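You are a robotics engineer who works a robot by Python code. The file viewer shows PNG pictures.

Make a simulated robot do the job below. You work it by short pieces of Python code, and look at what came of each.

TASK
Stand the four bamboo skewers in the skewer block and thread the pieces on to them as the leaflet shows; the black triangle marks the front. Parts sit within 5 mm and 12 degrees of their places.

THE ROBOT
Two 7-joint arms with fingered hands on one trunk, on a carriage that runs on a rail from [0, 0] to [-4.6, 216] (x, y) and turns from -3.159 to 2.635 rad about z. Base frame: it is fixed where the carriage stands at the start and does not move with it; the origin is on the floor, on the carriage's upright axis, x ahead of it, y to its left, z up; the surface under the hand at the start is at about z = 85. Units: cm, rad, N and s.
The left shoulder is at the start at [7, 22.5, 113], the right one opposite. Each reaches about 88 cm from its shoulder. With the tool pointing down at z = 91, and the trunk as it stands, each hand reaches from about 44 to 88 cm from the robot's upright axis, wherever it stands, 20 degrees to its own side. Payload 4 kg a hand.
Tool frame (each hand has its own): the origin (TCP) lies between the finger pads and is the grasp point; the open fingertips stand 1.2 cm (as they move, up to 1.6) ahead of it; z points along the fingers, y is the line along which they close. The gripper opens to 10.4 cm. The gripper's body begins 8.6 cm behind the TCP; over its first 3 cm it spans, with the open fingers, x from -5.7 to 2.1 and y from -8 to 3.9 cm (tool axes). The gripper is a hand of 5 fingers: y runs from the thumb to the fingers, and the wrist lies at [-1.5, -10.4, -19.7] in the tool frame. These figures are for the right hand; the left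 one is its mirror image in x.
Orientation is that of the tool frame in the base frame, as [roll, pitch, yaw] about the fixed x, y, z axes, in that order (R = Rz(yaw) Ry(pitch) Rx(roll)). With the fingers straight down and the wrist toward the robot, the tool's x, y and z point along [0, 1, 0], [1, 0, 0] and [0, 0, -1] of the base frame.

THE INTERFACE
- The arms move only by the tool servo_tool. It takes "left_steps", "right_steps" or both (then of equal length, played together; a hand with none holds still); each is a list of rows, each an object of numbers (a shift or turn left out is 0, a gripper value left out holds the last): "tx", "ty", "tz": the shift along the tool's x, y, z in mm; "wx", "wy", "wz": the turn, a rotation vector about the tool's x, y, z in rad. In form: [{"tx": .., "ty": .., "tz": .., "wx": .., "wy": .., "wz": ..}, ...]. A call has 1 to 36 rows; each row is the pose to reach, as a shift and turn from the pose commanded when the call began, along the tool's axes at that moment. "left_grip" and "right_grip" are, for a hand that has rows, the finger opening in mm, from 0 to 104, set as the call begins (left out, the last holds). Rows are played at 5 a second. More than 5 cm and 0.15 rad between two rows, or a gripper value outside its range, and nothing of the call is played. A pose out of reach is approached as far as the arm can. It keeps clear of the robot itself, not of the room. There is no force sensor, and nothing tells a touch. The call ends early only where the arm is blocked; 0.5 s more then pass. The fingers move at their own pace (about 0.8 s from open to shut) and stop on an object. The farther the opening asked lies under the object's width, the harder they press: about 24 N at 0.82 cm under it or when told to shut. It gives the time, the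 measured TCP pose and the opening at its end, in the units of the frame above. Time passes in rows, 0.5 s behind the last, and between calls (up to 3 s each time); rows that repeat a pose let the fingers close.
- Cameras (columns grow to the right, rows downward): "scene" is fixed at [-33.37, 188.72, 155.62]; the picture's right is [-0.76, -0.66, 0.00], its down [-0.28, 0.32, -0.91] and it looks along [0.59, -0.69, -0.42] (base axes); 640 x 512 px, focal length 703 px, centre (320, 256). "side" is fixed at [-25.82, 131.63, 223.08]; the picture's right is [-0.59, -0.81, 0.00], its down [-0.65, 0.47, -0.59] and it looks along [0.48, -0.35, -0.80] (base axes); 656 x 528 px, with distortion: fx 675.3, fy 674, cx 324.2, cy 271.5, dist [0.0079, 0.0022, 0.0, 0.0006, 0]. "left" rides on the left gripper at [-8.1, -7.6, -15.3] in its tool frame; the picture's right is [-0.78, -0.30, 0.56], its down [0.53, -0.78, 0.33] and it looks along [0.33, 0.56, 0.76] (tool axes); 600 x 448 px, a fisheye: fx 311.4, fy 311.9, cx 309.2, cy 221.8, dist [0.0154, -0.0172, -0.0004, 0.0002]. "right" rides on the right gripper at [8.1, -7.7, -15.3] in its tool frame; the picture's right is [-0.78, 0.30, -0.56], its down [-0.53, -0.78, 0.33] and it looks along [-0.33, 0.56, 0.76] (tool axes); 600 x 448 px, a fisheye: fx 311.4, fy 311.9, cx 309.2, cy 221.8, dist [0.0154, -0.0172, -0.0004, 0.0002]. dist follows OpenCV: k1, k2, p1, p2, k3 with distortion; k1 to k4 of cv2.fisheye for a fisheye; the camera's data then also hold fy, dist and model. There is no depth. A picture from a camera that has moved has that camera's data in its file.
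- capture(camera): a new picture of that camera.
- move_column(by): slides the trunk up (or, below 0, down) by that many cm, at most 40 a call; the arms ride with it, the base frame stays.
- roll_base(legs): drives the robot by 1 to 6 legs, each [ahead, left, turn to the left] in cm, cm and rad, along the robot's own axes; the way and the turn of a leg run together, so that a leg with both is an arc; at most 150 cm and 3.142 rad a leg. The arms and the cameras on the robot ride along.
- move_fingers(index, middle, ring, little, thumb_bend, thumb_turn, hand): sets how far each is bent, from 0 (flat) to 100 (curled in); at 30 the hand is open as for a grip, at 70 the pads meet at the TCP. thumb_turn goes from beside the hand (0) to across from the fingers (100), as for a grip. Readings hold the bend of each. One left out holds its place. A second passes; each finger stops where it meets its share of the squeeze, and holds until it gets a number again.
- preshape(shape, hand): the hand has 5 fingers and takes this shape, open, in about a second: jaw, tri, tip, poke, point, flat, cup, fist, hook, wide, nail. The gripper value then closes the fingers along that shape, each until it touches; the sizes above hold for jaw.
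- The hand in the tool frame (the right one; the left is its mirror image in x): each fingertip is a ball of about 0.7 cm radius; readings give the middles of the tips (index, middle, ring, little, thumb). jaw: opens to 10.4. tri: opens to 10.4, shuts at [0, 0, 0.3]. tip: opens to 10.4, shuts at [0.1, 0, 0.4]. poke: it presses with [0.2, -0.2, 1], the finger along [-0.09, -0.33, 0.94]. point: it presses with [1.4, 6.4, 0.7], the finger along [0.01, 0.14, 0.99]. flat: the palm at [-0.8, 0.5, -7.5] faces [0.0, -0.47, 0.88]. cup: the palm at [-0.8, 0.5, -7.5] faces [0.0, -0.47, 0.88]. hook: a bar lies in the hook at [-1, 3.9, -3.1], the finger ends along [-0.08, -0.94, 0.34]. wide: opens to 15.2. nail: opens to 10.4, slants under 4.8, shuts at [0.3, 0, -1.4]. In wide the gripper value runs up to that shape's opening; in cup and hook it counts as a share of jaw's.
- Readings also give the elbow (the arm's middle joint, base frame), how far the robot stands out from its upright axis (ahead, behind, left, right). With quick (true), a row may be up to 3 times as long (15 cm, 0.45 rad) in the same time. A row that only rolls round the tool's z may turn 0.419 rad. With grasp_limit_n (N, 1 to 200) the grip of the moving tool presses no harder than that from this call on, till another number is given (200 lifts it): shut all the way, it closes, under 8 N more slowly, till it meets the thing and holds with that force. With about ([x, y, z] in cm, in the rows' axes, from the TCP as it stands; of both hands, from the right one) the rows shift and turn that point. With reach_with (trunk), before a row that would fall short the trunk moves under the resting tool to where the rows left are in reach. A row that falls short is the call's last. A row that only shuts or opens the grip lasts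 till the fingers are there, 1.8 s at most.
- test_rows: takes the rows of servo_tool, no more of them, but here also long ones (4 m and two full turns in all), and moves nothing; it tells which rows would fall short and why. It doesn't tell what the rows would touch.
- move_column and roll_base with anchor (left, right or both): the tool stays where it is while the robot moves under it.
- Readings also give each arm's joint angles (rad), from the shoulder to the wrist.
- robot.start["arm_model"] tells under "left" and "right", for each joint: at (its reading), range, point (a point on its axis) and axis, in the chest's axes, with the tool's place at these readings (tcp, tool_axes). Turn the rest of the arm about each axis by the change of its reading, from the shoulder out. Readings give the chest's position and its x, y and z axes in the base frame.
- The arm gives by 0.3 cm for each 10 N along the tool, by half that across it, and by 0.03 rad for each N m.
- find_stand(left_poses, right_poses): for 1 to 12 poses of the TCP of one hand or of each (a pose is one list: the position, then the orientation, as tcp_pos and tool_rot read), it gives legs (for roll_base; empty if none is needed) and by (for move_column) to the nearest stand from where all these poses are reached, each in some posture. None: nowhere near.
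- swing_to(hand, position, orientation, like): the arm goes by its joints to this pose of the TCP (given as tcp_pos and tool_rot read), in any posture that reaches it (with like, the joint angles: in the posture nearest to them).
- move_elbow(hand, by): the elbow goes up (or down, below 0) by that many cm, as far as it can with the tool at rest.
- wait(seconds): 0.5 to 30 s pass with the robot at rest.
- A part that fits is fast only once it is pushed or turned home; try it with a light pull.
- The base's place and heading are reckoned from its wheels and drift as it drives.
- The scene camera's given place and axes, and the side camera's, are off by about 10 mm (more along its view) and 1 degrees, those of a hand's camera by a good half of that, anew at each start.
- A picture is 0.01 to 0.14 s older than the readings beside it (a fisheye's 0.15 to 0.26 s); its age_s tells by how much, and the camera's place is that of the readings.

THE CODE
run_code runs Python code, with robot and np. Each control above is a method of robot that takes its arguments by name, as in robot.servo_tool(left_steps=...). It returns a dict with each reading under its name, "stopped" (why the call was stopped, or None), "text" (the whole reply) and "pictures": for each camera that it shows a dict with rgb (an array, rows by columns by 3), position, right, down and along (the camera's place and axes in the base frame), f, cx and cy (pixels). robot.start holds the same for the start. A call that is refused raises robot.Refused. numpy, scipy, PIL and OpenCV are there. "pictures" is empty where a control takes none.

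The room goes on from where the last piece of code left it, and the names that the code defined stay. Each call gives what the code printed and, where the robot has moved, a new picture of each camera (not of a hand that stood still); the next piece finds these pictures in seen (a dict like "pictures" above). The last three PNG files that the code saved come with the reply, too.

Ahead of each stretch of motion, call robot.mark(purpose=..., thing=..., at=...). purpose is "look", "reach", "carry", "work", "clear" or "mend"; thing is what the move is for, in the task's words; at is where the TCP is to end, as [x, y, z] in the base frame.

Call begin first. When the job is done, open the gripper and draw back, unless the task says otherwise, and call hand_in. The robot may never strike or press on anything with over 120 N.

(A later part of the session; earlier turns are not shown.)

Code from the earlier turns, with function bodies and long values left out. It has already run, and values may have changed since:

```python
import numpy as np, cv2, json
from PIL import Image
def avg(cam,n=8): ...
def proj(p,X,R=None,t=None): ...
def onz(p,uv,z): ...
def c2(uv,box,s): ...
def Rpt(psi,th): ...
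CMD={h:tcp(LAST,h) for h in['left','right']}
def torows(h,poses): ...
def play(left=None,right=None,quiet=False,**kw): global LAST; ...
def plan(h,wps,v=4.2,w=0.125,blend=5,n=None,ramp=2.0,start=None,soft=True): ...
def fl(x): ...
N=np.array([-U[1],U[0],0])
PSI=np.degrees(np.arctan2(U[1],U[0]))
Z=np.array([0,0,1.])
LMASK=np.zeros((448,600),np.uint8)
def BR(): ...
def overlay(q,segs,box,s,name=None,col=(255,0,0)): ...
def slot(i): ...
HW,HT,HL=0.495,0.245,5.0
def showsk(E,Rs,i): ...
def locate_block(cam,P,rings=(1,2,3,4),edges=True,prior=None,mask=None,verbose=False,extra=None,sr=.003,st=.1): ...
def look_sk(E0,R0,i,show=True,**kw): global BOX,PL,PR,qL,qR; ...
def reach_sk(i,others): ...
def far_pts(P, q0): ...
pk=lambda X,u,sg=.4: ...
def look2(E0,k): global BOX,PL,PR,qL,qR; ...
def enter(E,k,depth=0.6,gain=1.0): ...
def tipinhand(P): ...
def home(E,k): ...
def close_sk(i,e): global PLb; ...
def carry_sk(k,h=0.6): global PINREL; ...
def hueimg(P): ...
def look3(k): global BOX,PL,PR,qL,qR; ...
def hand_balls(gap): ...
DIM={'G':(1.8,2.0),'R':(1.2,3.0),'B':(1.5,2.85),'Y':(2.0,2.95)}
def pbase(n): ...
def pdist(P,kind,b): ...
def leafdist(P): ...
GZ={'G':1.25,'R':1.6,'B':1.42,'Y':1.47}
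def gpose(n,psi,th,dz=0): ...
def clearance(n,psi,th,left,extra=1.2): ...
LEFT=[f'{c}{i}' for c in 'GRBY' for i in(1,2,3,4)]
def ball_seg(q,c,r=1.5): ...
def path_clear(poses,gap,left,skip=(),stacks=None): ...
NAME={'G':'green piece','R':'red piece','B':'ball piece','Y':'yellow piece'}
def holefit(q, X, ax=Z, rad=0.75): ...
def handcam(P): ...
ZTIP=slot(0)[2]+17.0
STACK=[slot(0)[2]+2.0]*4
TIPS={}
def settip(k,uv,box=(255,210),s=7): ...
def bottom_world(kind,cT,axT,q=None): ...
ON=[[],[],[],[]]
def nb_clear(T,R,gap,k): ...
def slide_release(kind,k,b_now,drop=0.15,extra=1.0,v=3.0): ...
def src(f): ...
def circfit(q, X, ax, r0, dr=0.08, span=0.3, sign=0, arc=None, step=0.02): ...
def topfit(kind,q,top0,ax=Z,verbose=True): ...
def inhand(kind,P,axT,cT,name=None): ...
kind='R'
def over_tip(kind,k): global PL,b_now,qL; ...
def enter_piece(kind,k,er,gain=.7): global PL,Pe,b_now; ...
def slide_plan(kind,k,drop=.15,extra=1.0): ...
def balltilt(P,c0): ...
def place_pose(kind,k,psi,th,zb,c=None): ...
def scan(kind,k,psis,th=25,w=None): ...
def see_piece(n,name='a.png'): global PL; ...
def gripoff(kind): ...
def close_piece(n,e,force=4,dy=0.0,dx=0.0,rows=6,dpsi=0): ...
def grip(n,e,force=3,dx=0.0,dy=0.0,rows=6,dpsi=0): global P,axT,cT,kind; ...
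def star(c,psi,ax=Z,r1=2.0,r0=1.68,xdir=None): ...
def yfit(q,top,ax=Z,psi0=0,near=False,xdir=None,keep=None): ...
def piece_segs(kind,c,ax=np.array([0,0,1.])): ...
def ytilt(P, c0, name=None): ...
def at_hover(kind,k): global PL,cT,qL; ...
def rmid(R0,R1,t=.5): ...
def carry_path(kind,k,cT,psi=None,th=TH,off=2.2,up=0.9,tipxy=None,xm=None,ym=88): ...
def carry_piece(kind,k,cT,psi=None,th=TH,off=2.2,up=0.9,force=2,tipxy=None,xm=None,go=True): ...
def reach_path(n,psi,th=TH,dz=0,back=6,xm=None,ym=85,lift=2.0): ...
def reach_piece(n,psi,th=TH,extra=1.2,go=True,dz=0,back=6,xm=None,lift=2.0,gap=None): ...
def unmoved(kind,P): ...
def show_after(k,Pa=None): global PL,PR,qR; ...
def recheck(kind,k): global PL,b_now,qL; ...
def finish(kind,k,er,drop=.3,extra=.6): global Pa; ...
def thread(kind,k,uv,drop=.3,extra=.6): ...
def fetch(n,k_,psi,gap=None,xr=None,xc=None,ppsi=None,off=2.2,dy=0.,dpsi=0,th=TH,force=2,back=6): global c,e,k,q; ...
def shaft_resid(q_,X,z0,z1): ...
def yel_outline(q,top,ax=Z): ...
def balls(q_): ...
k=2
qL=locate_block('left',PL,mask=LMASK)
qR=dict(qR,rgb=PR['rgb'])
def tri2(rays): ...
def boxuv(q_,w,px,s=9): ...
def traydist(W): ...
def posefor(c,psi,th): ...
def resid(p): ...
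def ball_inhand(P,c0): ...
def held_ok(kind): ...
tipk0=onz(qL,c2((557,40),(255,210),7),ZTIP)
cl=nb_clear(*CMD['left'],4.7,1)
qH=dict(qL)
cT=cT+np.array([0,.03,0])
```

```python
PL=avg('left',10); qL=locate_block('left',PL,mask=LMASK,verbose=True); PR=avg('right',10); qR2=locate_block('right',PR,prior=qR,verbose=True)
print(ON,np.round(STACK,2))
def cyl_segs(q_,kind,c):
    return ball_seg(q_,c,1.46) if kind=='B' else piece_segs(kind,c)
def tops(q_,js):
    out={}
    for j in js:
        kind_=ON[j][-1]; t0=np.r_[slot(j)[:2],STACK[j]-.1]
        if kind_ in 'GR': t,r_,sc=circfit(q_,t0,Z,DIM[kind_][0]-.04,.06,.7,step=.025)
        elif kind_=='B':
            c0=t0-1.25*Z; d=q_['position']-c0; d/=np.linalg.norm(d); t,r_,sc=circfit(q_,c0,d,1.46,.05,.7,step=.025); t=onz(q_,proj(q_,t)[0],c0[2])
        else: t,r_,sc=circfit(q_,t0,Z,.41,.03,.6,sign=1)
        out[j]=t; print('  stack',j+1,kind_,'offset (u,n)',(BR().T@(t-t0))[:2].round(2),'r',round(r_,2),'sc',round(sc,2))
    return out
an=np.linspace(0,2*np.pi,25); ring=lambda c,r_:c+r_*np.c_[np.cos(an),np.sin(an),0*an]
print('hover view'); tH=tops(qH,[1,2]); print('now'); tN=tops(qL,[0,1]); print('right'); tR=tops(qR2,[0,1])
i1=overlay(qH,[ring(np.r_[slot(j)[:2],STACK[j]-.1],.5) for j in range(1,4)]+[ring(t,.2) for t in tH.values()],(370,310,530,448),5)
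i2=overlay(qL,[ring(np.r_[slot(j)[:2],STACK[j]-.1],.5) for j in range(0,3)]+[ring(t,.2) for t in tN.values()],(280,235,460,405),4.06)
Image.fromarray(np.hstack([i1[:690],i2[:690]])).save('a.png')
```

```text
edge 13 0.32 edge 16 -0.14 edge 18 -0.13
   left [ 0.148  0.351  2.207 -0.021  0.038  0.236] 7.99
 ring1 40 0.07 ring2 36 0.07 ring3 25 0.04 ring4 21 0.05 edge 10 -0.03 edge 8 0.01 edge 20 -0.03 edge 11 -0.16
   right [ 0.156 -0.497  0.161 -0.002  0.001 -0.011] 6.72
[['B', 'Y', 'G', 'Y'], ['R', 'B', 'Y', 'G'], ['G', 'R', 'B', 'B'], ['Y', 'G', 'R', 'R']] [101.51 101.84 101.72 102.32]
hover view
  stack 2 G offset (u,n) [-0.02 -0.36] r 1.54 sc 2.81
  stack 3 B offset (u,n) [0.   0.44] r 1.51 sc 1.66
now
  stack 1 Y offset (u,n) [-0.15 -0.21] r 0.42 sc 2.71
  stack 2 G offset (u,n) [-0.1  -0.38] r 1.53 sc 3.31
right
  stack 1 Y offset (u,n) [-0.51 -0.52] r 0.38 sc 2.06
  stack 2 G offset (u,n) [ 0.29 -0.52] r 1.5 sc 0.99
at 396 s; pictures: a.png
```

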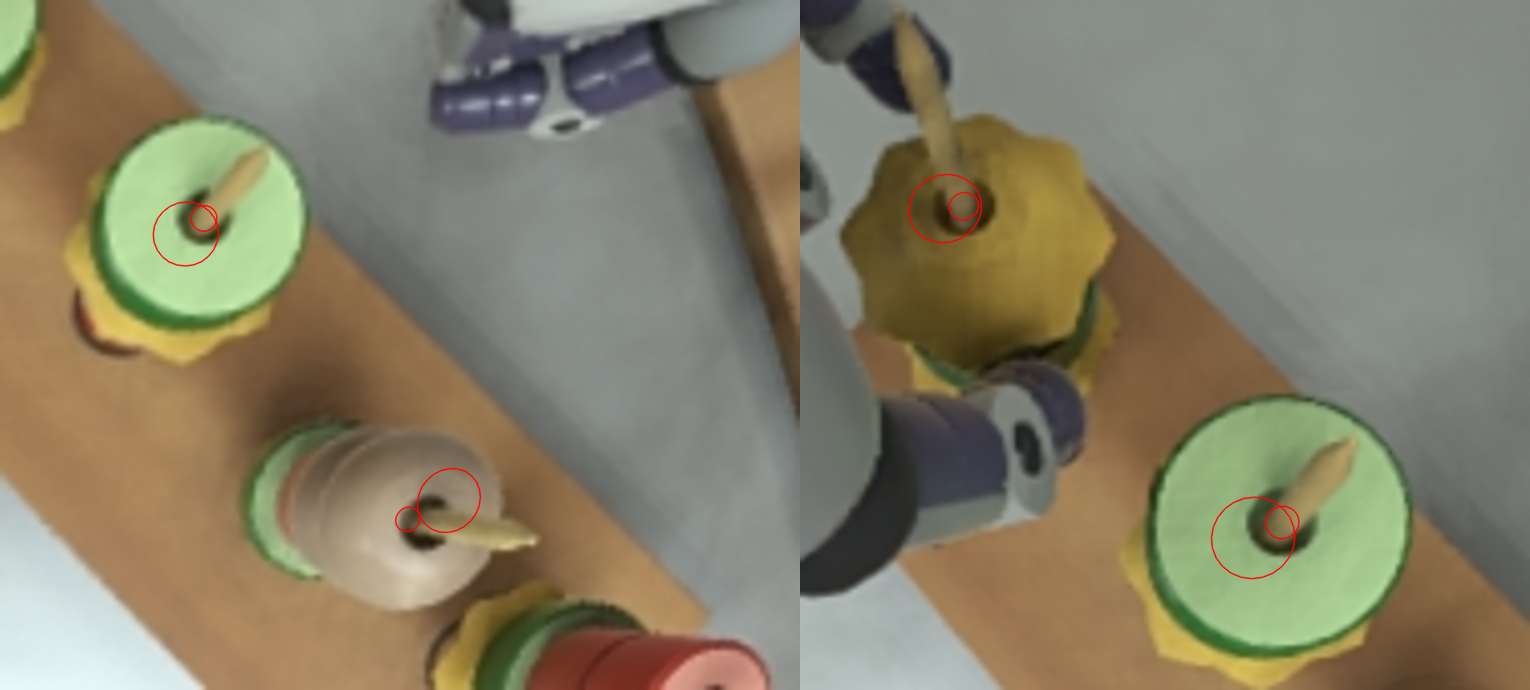

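```python
T0,R0=CMD['left']; x0=np.cross(Z,R0[:,1]); Te=np.array([52.5,58.0,111.0]); Re=Rpt(PSI,25)
pL=plan('left',[(T0+7*x0+2.3*Z,R0),(Te,Re)],v=3.2,blend=3.5)
Tr,Rr_=CMD['right']; Tre=Tr+9*Z-3.5*N
pR=plan('right',[(Tre,Rr_)],n=len(pL))
print(len(pL),len(pR),[nb_clear(t,R_,4.3,-1) for t,R_ in pL])
tt=robot.test_rows(left_steps=torows('left',pL),right_steps=torows('right',pR))['text']; print(tt.split('\n')[0])
if 'every row is in reach' in tt:
    robot.mark(purpose='clear',thing=NAME['Y'],at=fl(Te))
    r=play(left=pL,right=pR)
    PL=avg('left',10); qL=locate_block('left',PL,mask=LMASK,verbose=True); PR=avg('right',10); qR2=locate_block('right',PR,verbose=True)
    def nominal(q_):
        S=[]
        for j in range(4):
            zb=slot(j)[2]+2
            for kd in ON[j]:
                h=HT[kd]; c=np.r_[slot(j)[:2],zb+h/2]; zb+=h
                S+=ball_seg(q_,c,1.46) if kd=='B' else [ring(c,2.0)] if kd=='Y' else [ring(c+h/2*Z,DIM[kd][0])]
        return S
    HT={'G':1.97,'R':2.97,'B':2.55,'Y':2.6}
    _=overlay(qL,nominal(qL),(340,200,540,440),4.5,'a.png'); _=overlay(qR2,nominal(qR2),(120,10,420,260),4,'b.png')
```

```text
10 10 [(-0.13, 'Y@1'), (1.14, 'Y@1'), (3.84, 'Y@1'), (5.36, 'Y@1'), (6.39, 'sk1'), (7.41, 'sk1'), (7.81, 'sk3'), (8.07, 'sk3'), (8.23, 'sk3'), (8.25, 'sk3')]
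every row is in reach
left n 10 t 398.4 tcp [ 52.39  57.97 110.95] err [-0.11 -0.03 -0.05] mrad [-1.2 -3.3 -2.9] open 4.08 q [ 1.89  0.18 -1.72  1.84  1.08 -1.46  2.37] elb [37.21, 93.16, 132.95] chest 122.6
right n 10 t 398.4 tcp [ 64.22  38.2  100.16] err [ 0.097  0.109 -0.073] mrad [ 0.9 -3.   4.9] open 0.0 q [ 1.44  0.81 -1.42  1.09 -1.11  1.22  2.06] elb [30.63, 20.65, 119.72] chest 122.6
 ring1 26 0.07 ring2 25 0.05 edge 11 0.03 edge 15 0.02 edge 20 -0.06 edge 12 0.04
   left [ 0.81   1.071 -0.189 -0.017  0.017 -0.082] 5.78
 ring1 39 0.07 ring2 34 0.04 ring3 16 0.04 ring4 21 0.05 edge 10 0.15 edge 6 0.19 edge 20 -0.07 edge 16 -0.04
   right [-2.224 -0.677 -1.284  0.087 -0.054 -0.113] 5.95
at 398 s; pictures: scene, right, left, side, a.png, b.png
```

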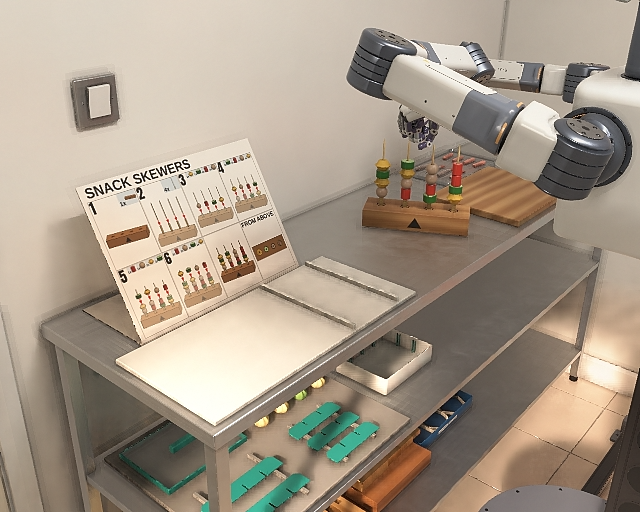

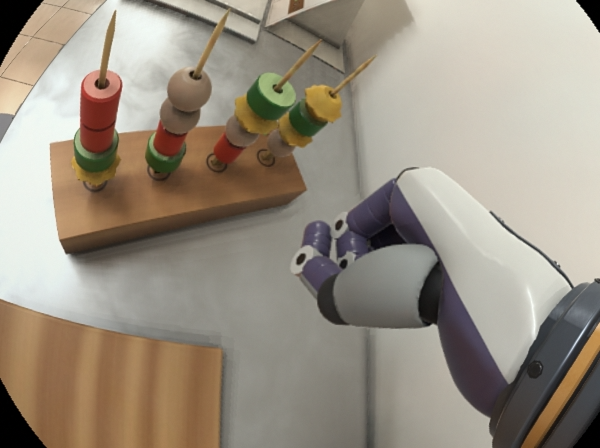

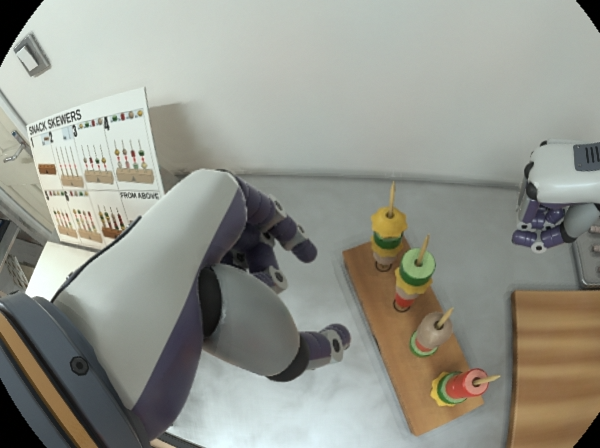

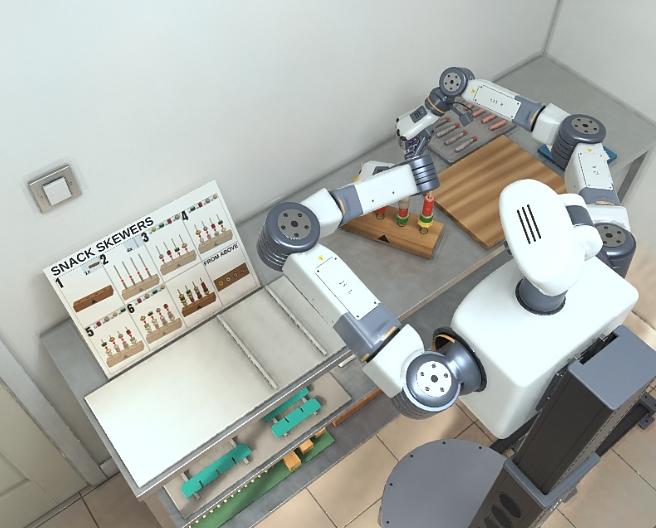

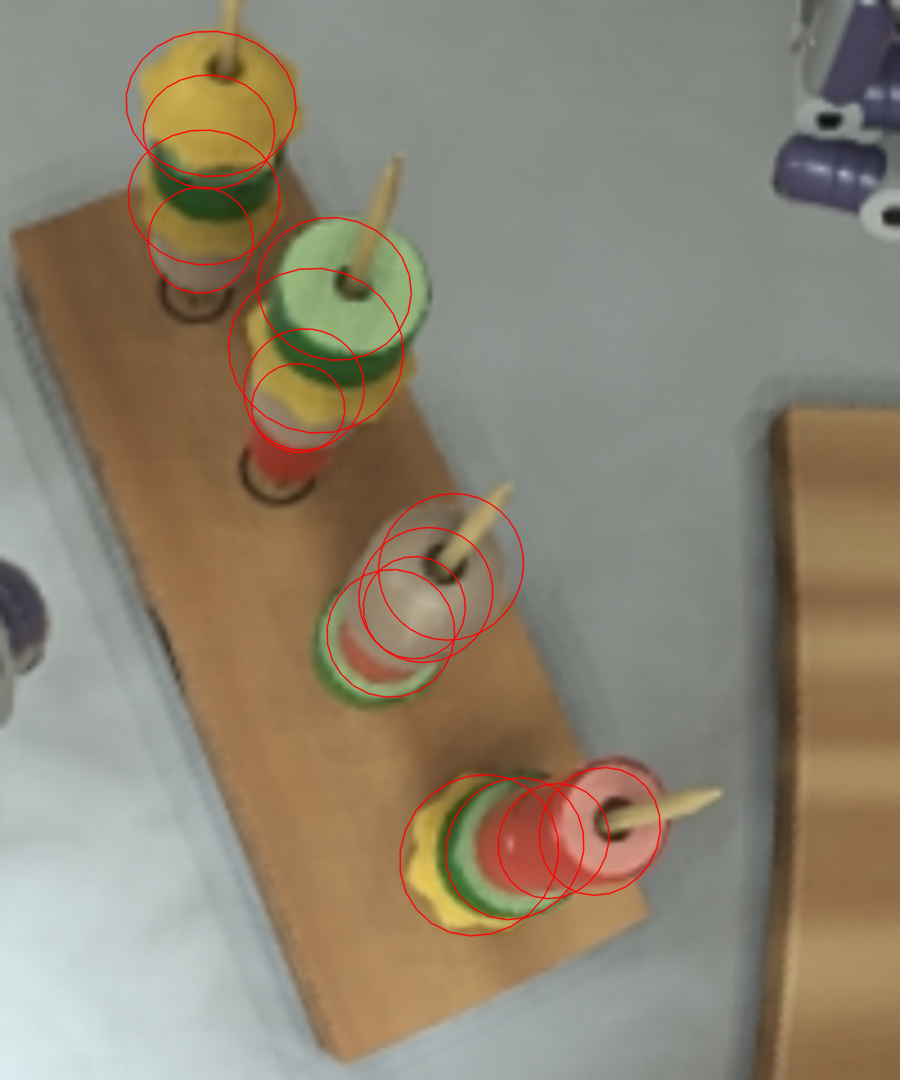

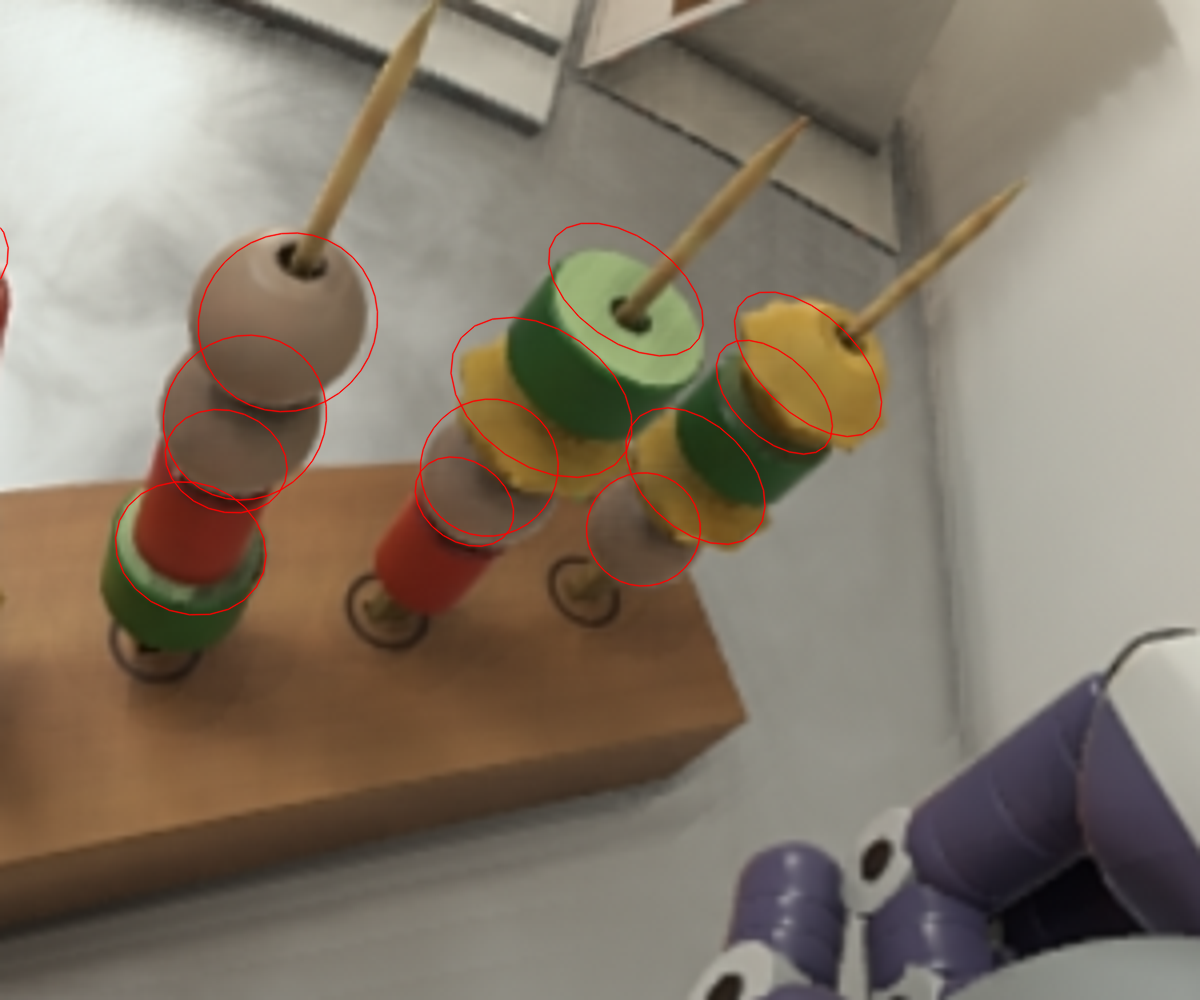

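```python
SL=[];SR=[]
LHOLE=[(224,68),(352,283),(443,563),(615,818)]; LTIP=[None,(399,156),(511,484),(720,792)]
RHOLE=[(851,336),(631,315),(302,260),None]; RTIP=[(1025,181),(806,118),(435,3),None]
Lp=lambda p:np.array(c2(p,(340,200),4.5)); Rp=lambda p:np.array(c2(p,(120,10),4))
for j in range(4):
    uvl=Lp(LHOLE[j]); uvr=Rp(RHOLE[j]) if RHOLE[j] else np.array([102.5,84.])
    X=tri2([(qL,uvl,1),(qR2,uvr,1)])
    for it in range(2):
        a_=[proj(q_,circfit(q_,X,Z,.41,.02,.1,sign=1)[0])[0] for q_ in (qL,qR2)]; X=tri2([(qL,a_[0],1),(qR2,a_[1],1)])
    res_=[np.round(proj(q_,X)[0]-u,2) for q_,u in zip((qL,qR2),a_)]
    print('stack',j+1,'top hole (u,n,z over block)',(BR().T@(X-slot(j))).round(2),'resid',res_); SL.append(ring(X,.41))
    ul=Lp(LTIP[j]) if LTIP[j] else np.array([394.,180.5]); ur=Rp(RTIP[j]) if RTIP[j] else np.array([114.,10.5])
    Xt=tri2([(qL,ul,1),(qR2,ur,1)]); d=BR().T@(Xt-slot(j)); print('   point',d.round(2),'lean deg',np.degrees(np.arctan2(np.hypot(*d[:2]),d[2]+1.5)).round(1))
    SL.append(ring(Xt,.1))
# centres of the two upper balls on the third skewer
for zc in (slot(2)[2]+2+1.97+2.97+2.55*1.5,):
    c0=np.r_[slot(2)[:2],zc]+.4*N; rs=[]
    for q_ in (qL,qR2,qH):
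        d=q_['position']-c0; d/=np.linalg.norm(d); cb,rb,sb=circfit(q_,c0,d,1.47,.04,.3); rs.append((q_,proj(q_,cb)[0],1)); print(rb.round(2),sb.round(2),end=' | ')
    Xc=tri2(rs); print('top ball centre',(BR().T@(Xc-slot(2))).round(2),'two views',(BR().T@(tri2(rs[:2])-slot(2))).round(2))
i1=overlay(qL,SL+ball_seg(qL,Xc,1.47),(350,170,520,420),3.6); i2=overlay(qR2,SL+ball_seg(qR2,Xc,1.47),(60,0,390,250),3.6)
Image.fromarray(np.hstack([i1,i2])).save('a.png')
```

```text
stack 1 top hole (u,n,z over block) [-0.03 -0.31 11.68] resid [array([ 0.01, -0.07]), array([-0.09, -0.01])]
   point [-0.14 -0.44 17.08] lean deg 1.4
stack 2 top hole (u,n,z over block) [ 0.01 -0.49 11.87] resid [array([ 0.  , -0.03]), array([-0.04, -0.  ])]
   point [-0.03 -0.59 17.06] lean deg 1.8
stack 3 top hole (u,n,z over block) [-0.02  0.39 11.81] resid [array([-0.01, -0.14]), array([-0.2 , -0.02])]
   point [-0.03  0.41 16.95] lean deg 1.3
stack 4 top hole (u,n,z over block) [ 0.05 -0.45 12.19] resid [array([-0.03, -0.13]), array([-0.2 , -0.02])]
   point [ 0.01 -0.54 16.98] lean deg 1.7
1.49 1.2 | 1.47 2.19 | 1.51 1.68 | top ball centre [-0.02  0.37 10.48] two views [-0.01  0.37 10.47]
at 398 s; pictures: a.png
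```

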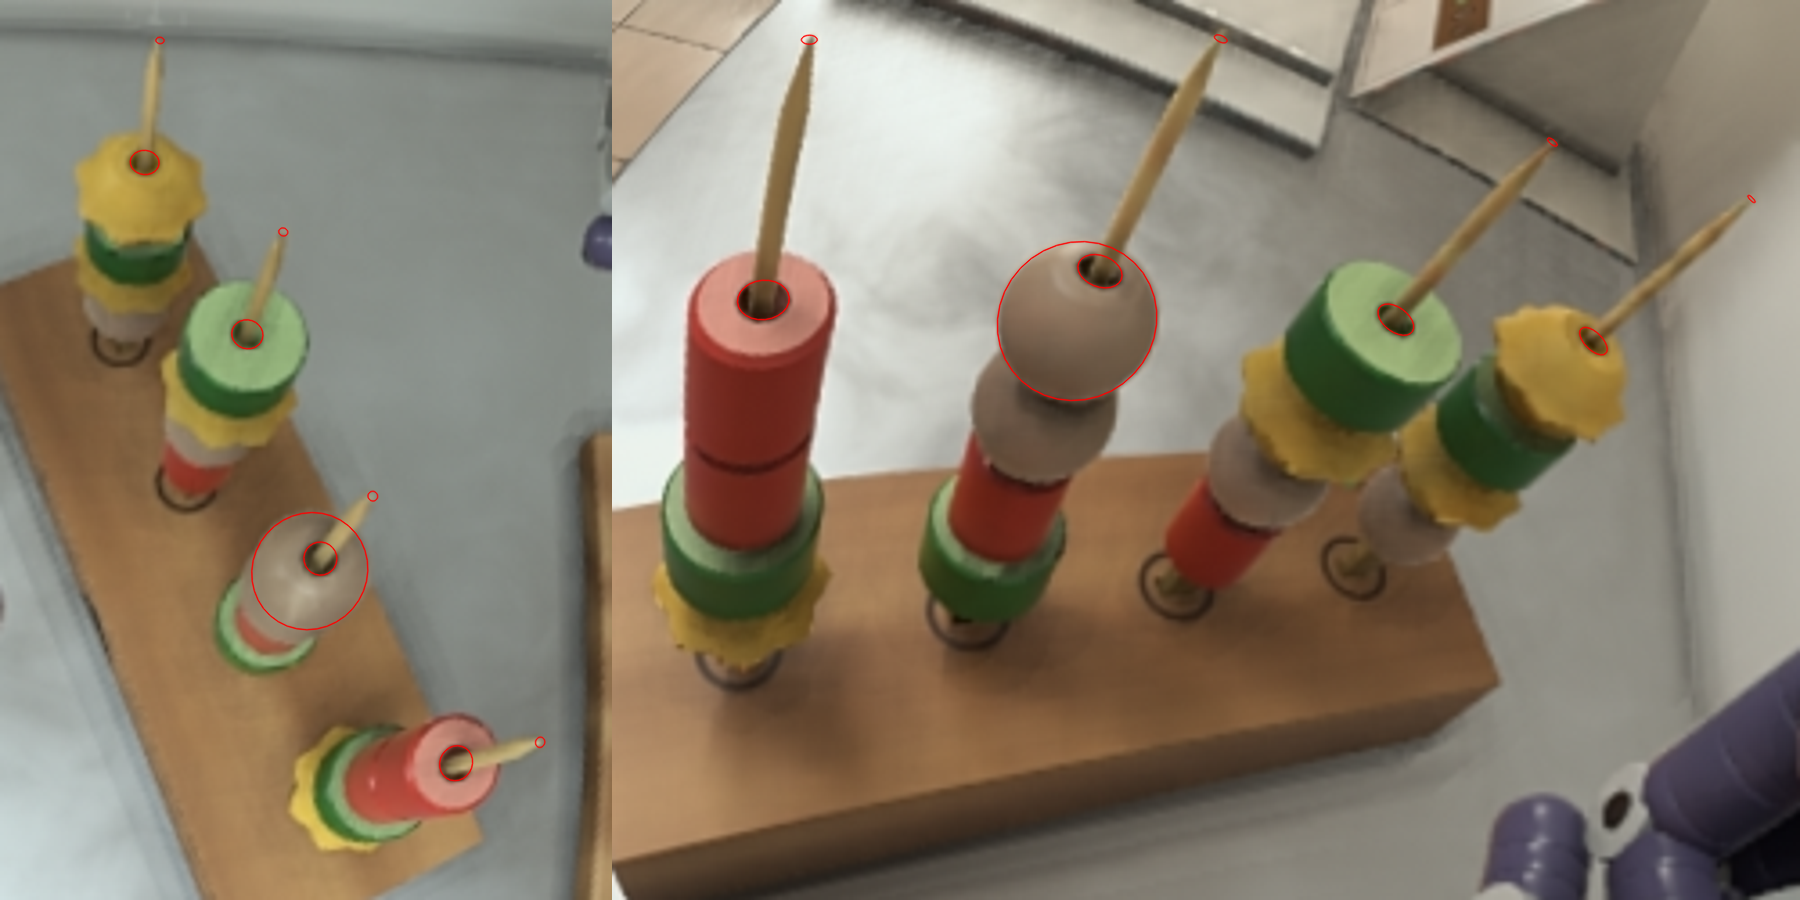

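```python
def ystars(q_):
    S=[]
    for j,z,n_ in ((0,5.8,-.17),(0,10.37,-.28),(1,8.65,-.38),(3,3.25,-.12)):
        S.append(star(slot(j)+z*Z+n_*N,PSI,r1=1.98,r0=1.78))
    return S
i1=overlay(qL,ystars(qL),(360,195,480,420),4); i2=overlay(qR2,ystars(qR2),(60,60,360,200),3.2)
robot.mark(purpose='clear',thing='skewer block',at=fl(CMD['right'][0]))
r=robot.preshape(shape='jaw',hand='right'); print(r['stopped'],r['right_opening'],r['left_opening'])
PC=avg('scene',8); i3=np.array(Image.fromarray(PC['rgb']).crop((150,125,490,285)).resize((960,452),Image.BICUBIC))
Image.fromarray(np.hstack([i1,np.vstack([i2[:448],i3])])).save('a.png')
```

```text
None 9.75 4.08
at 399 s; pictures: scene, right, side, a.png
```

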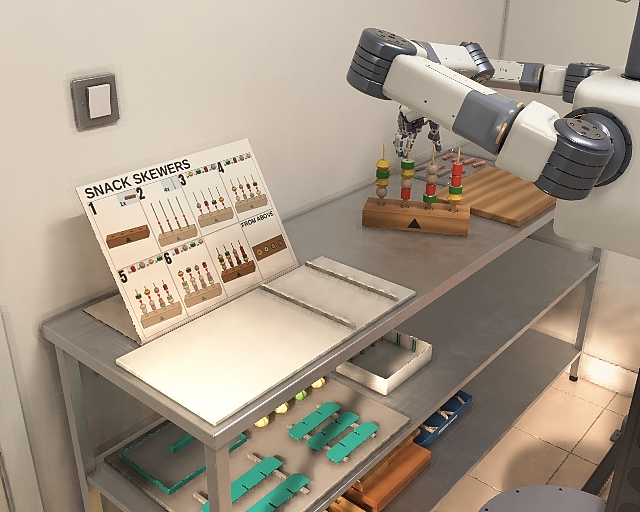

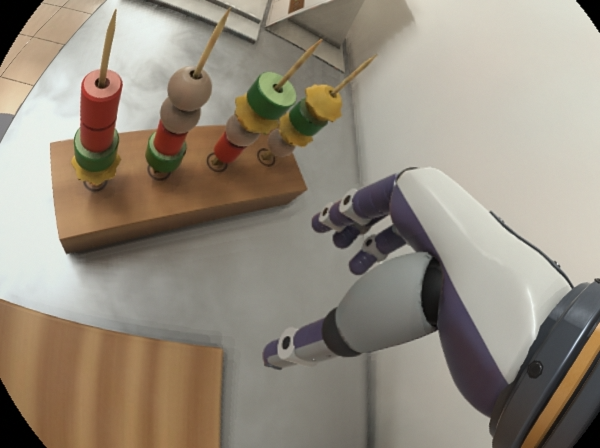

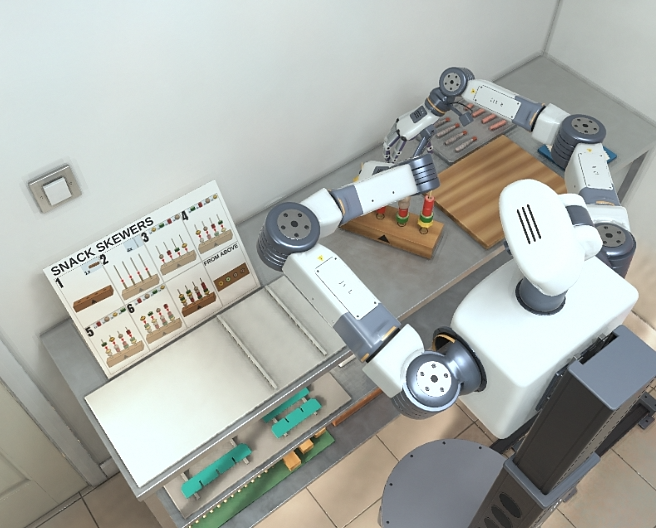

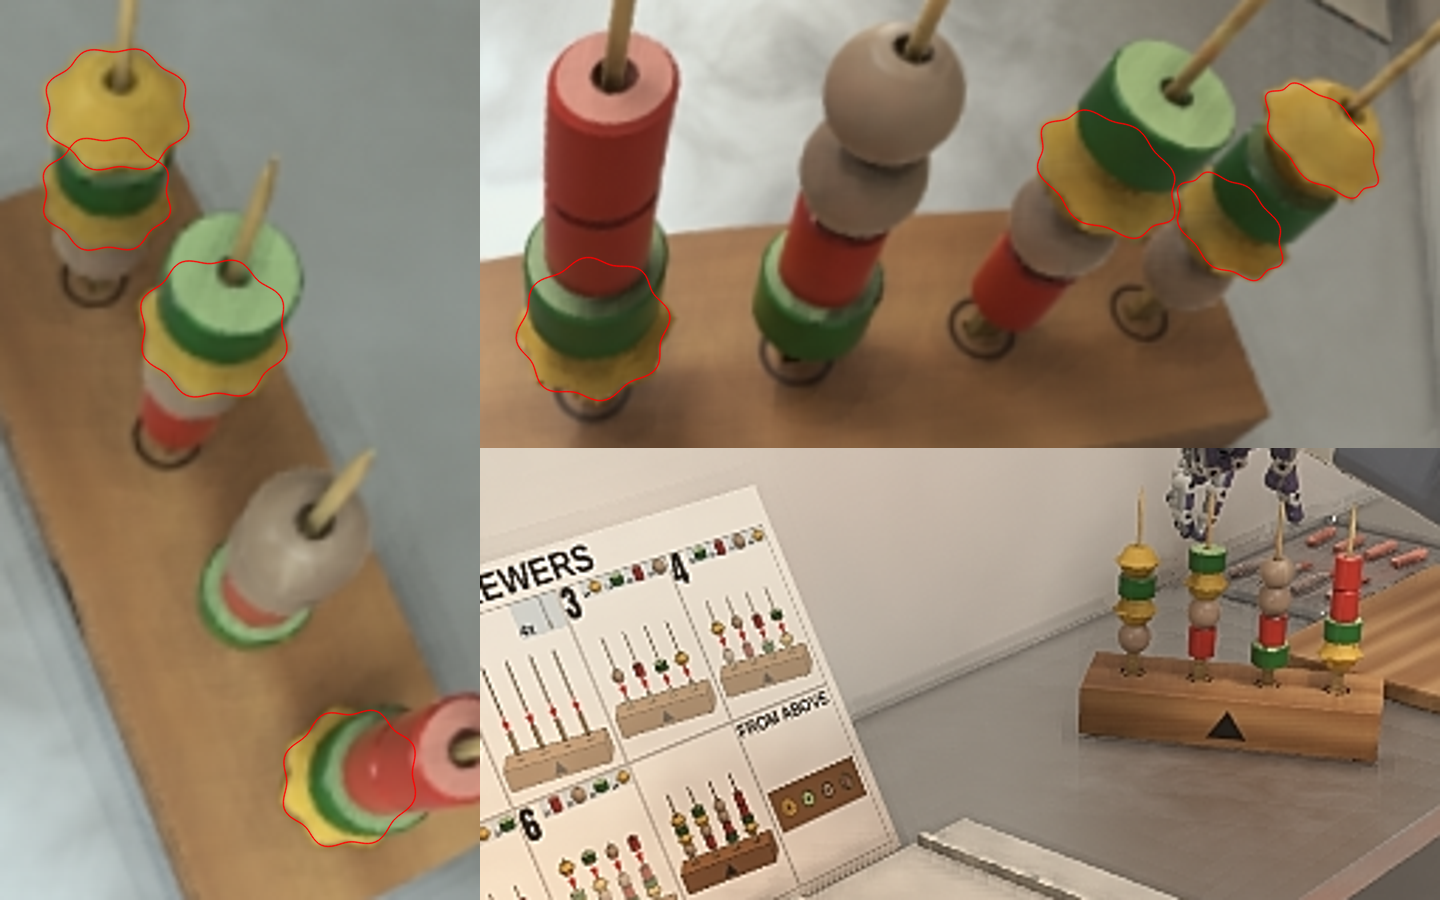

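Request:
hand_in()

```text
Handed in.
```

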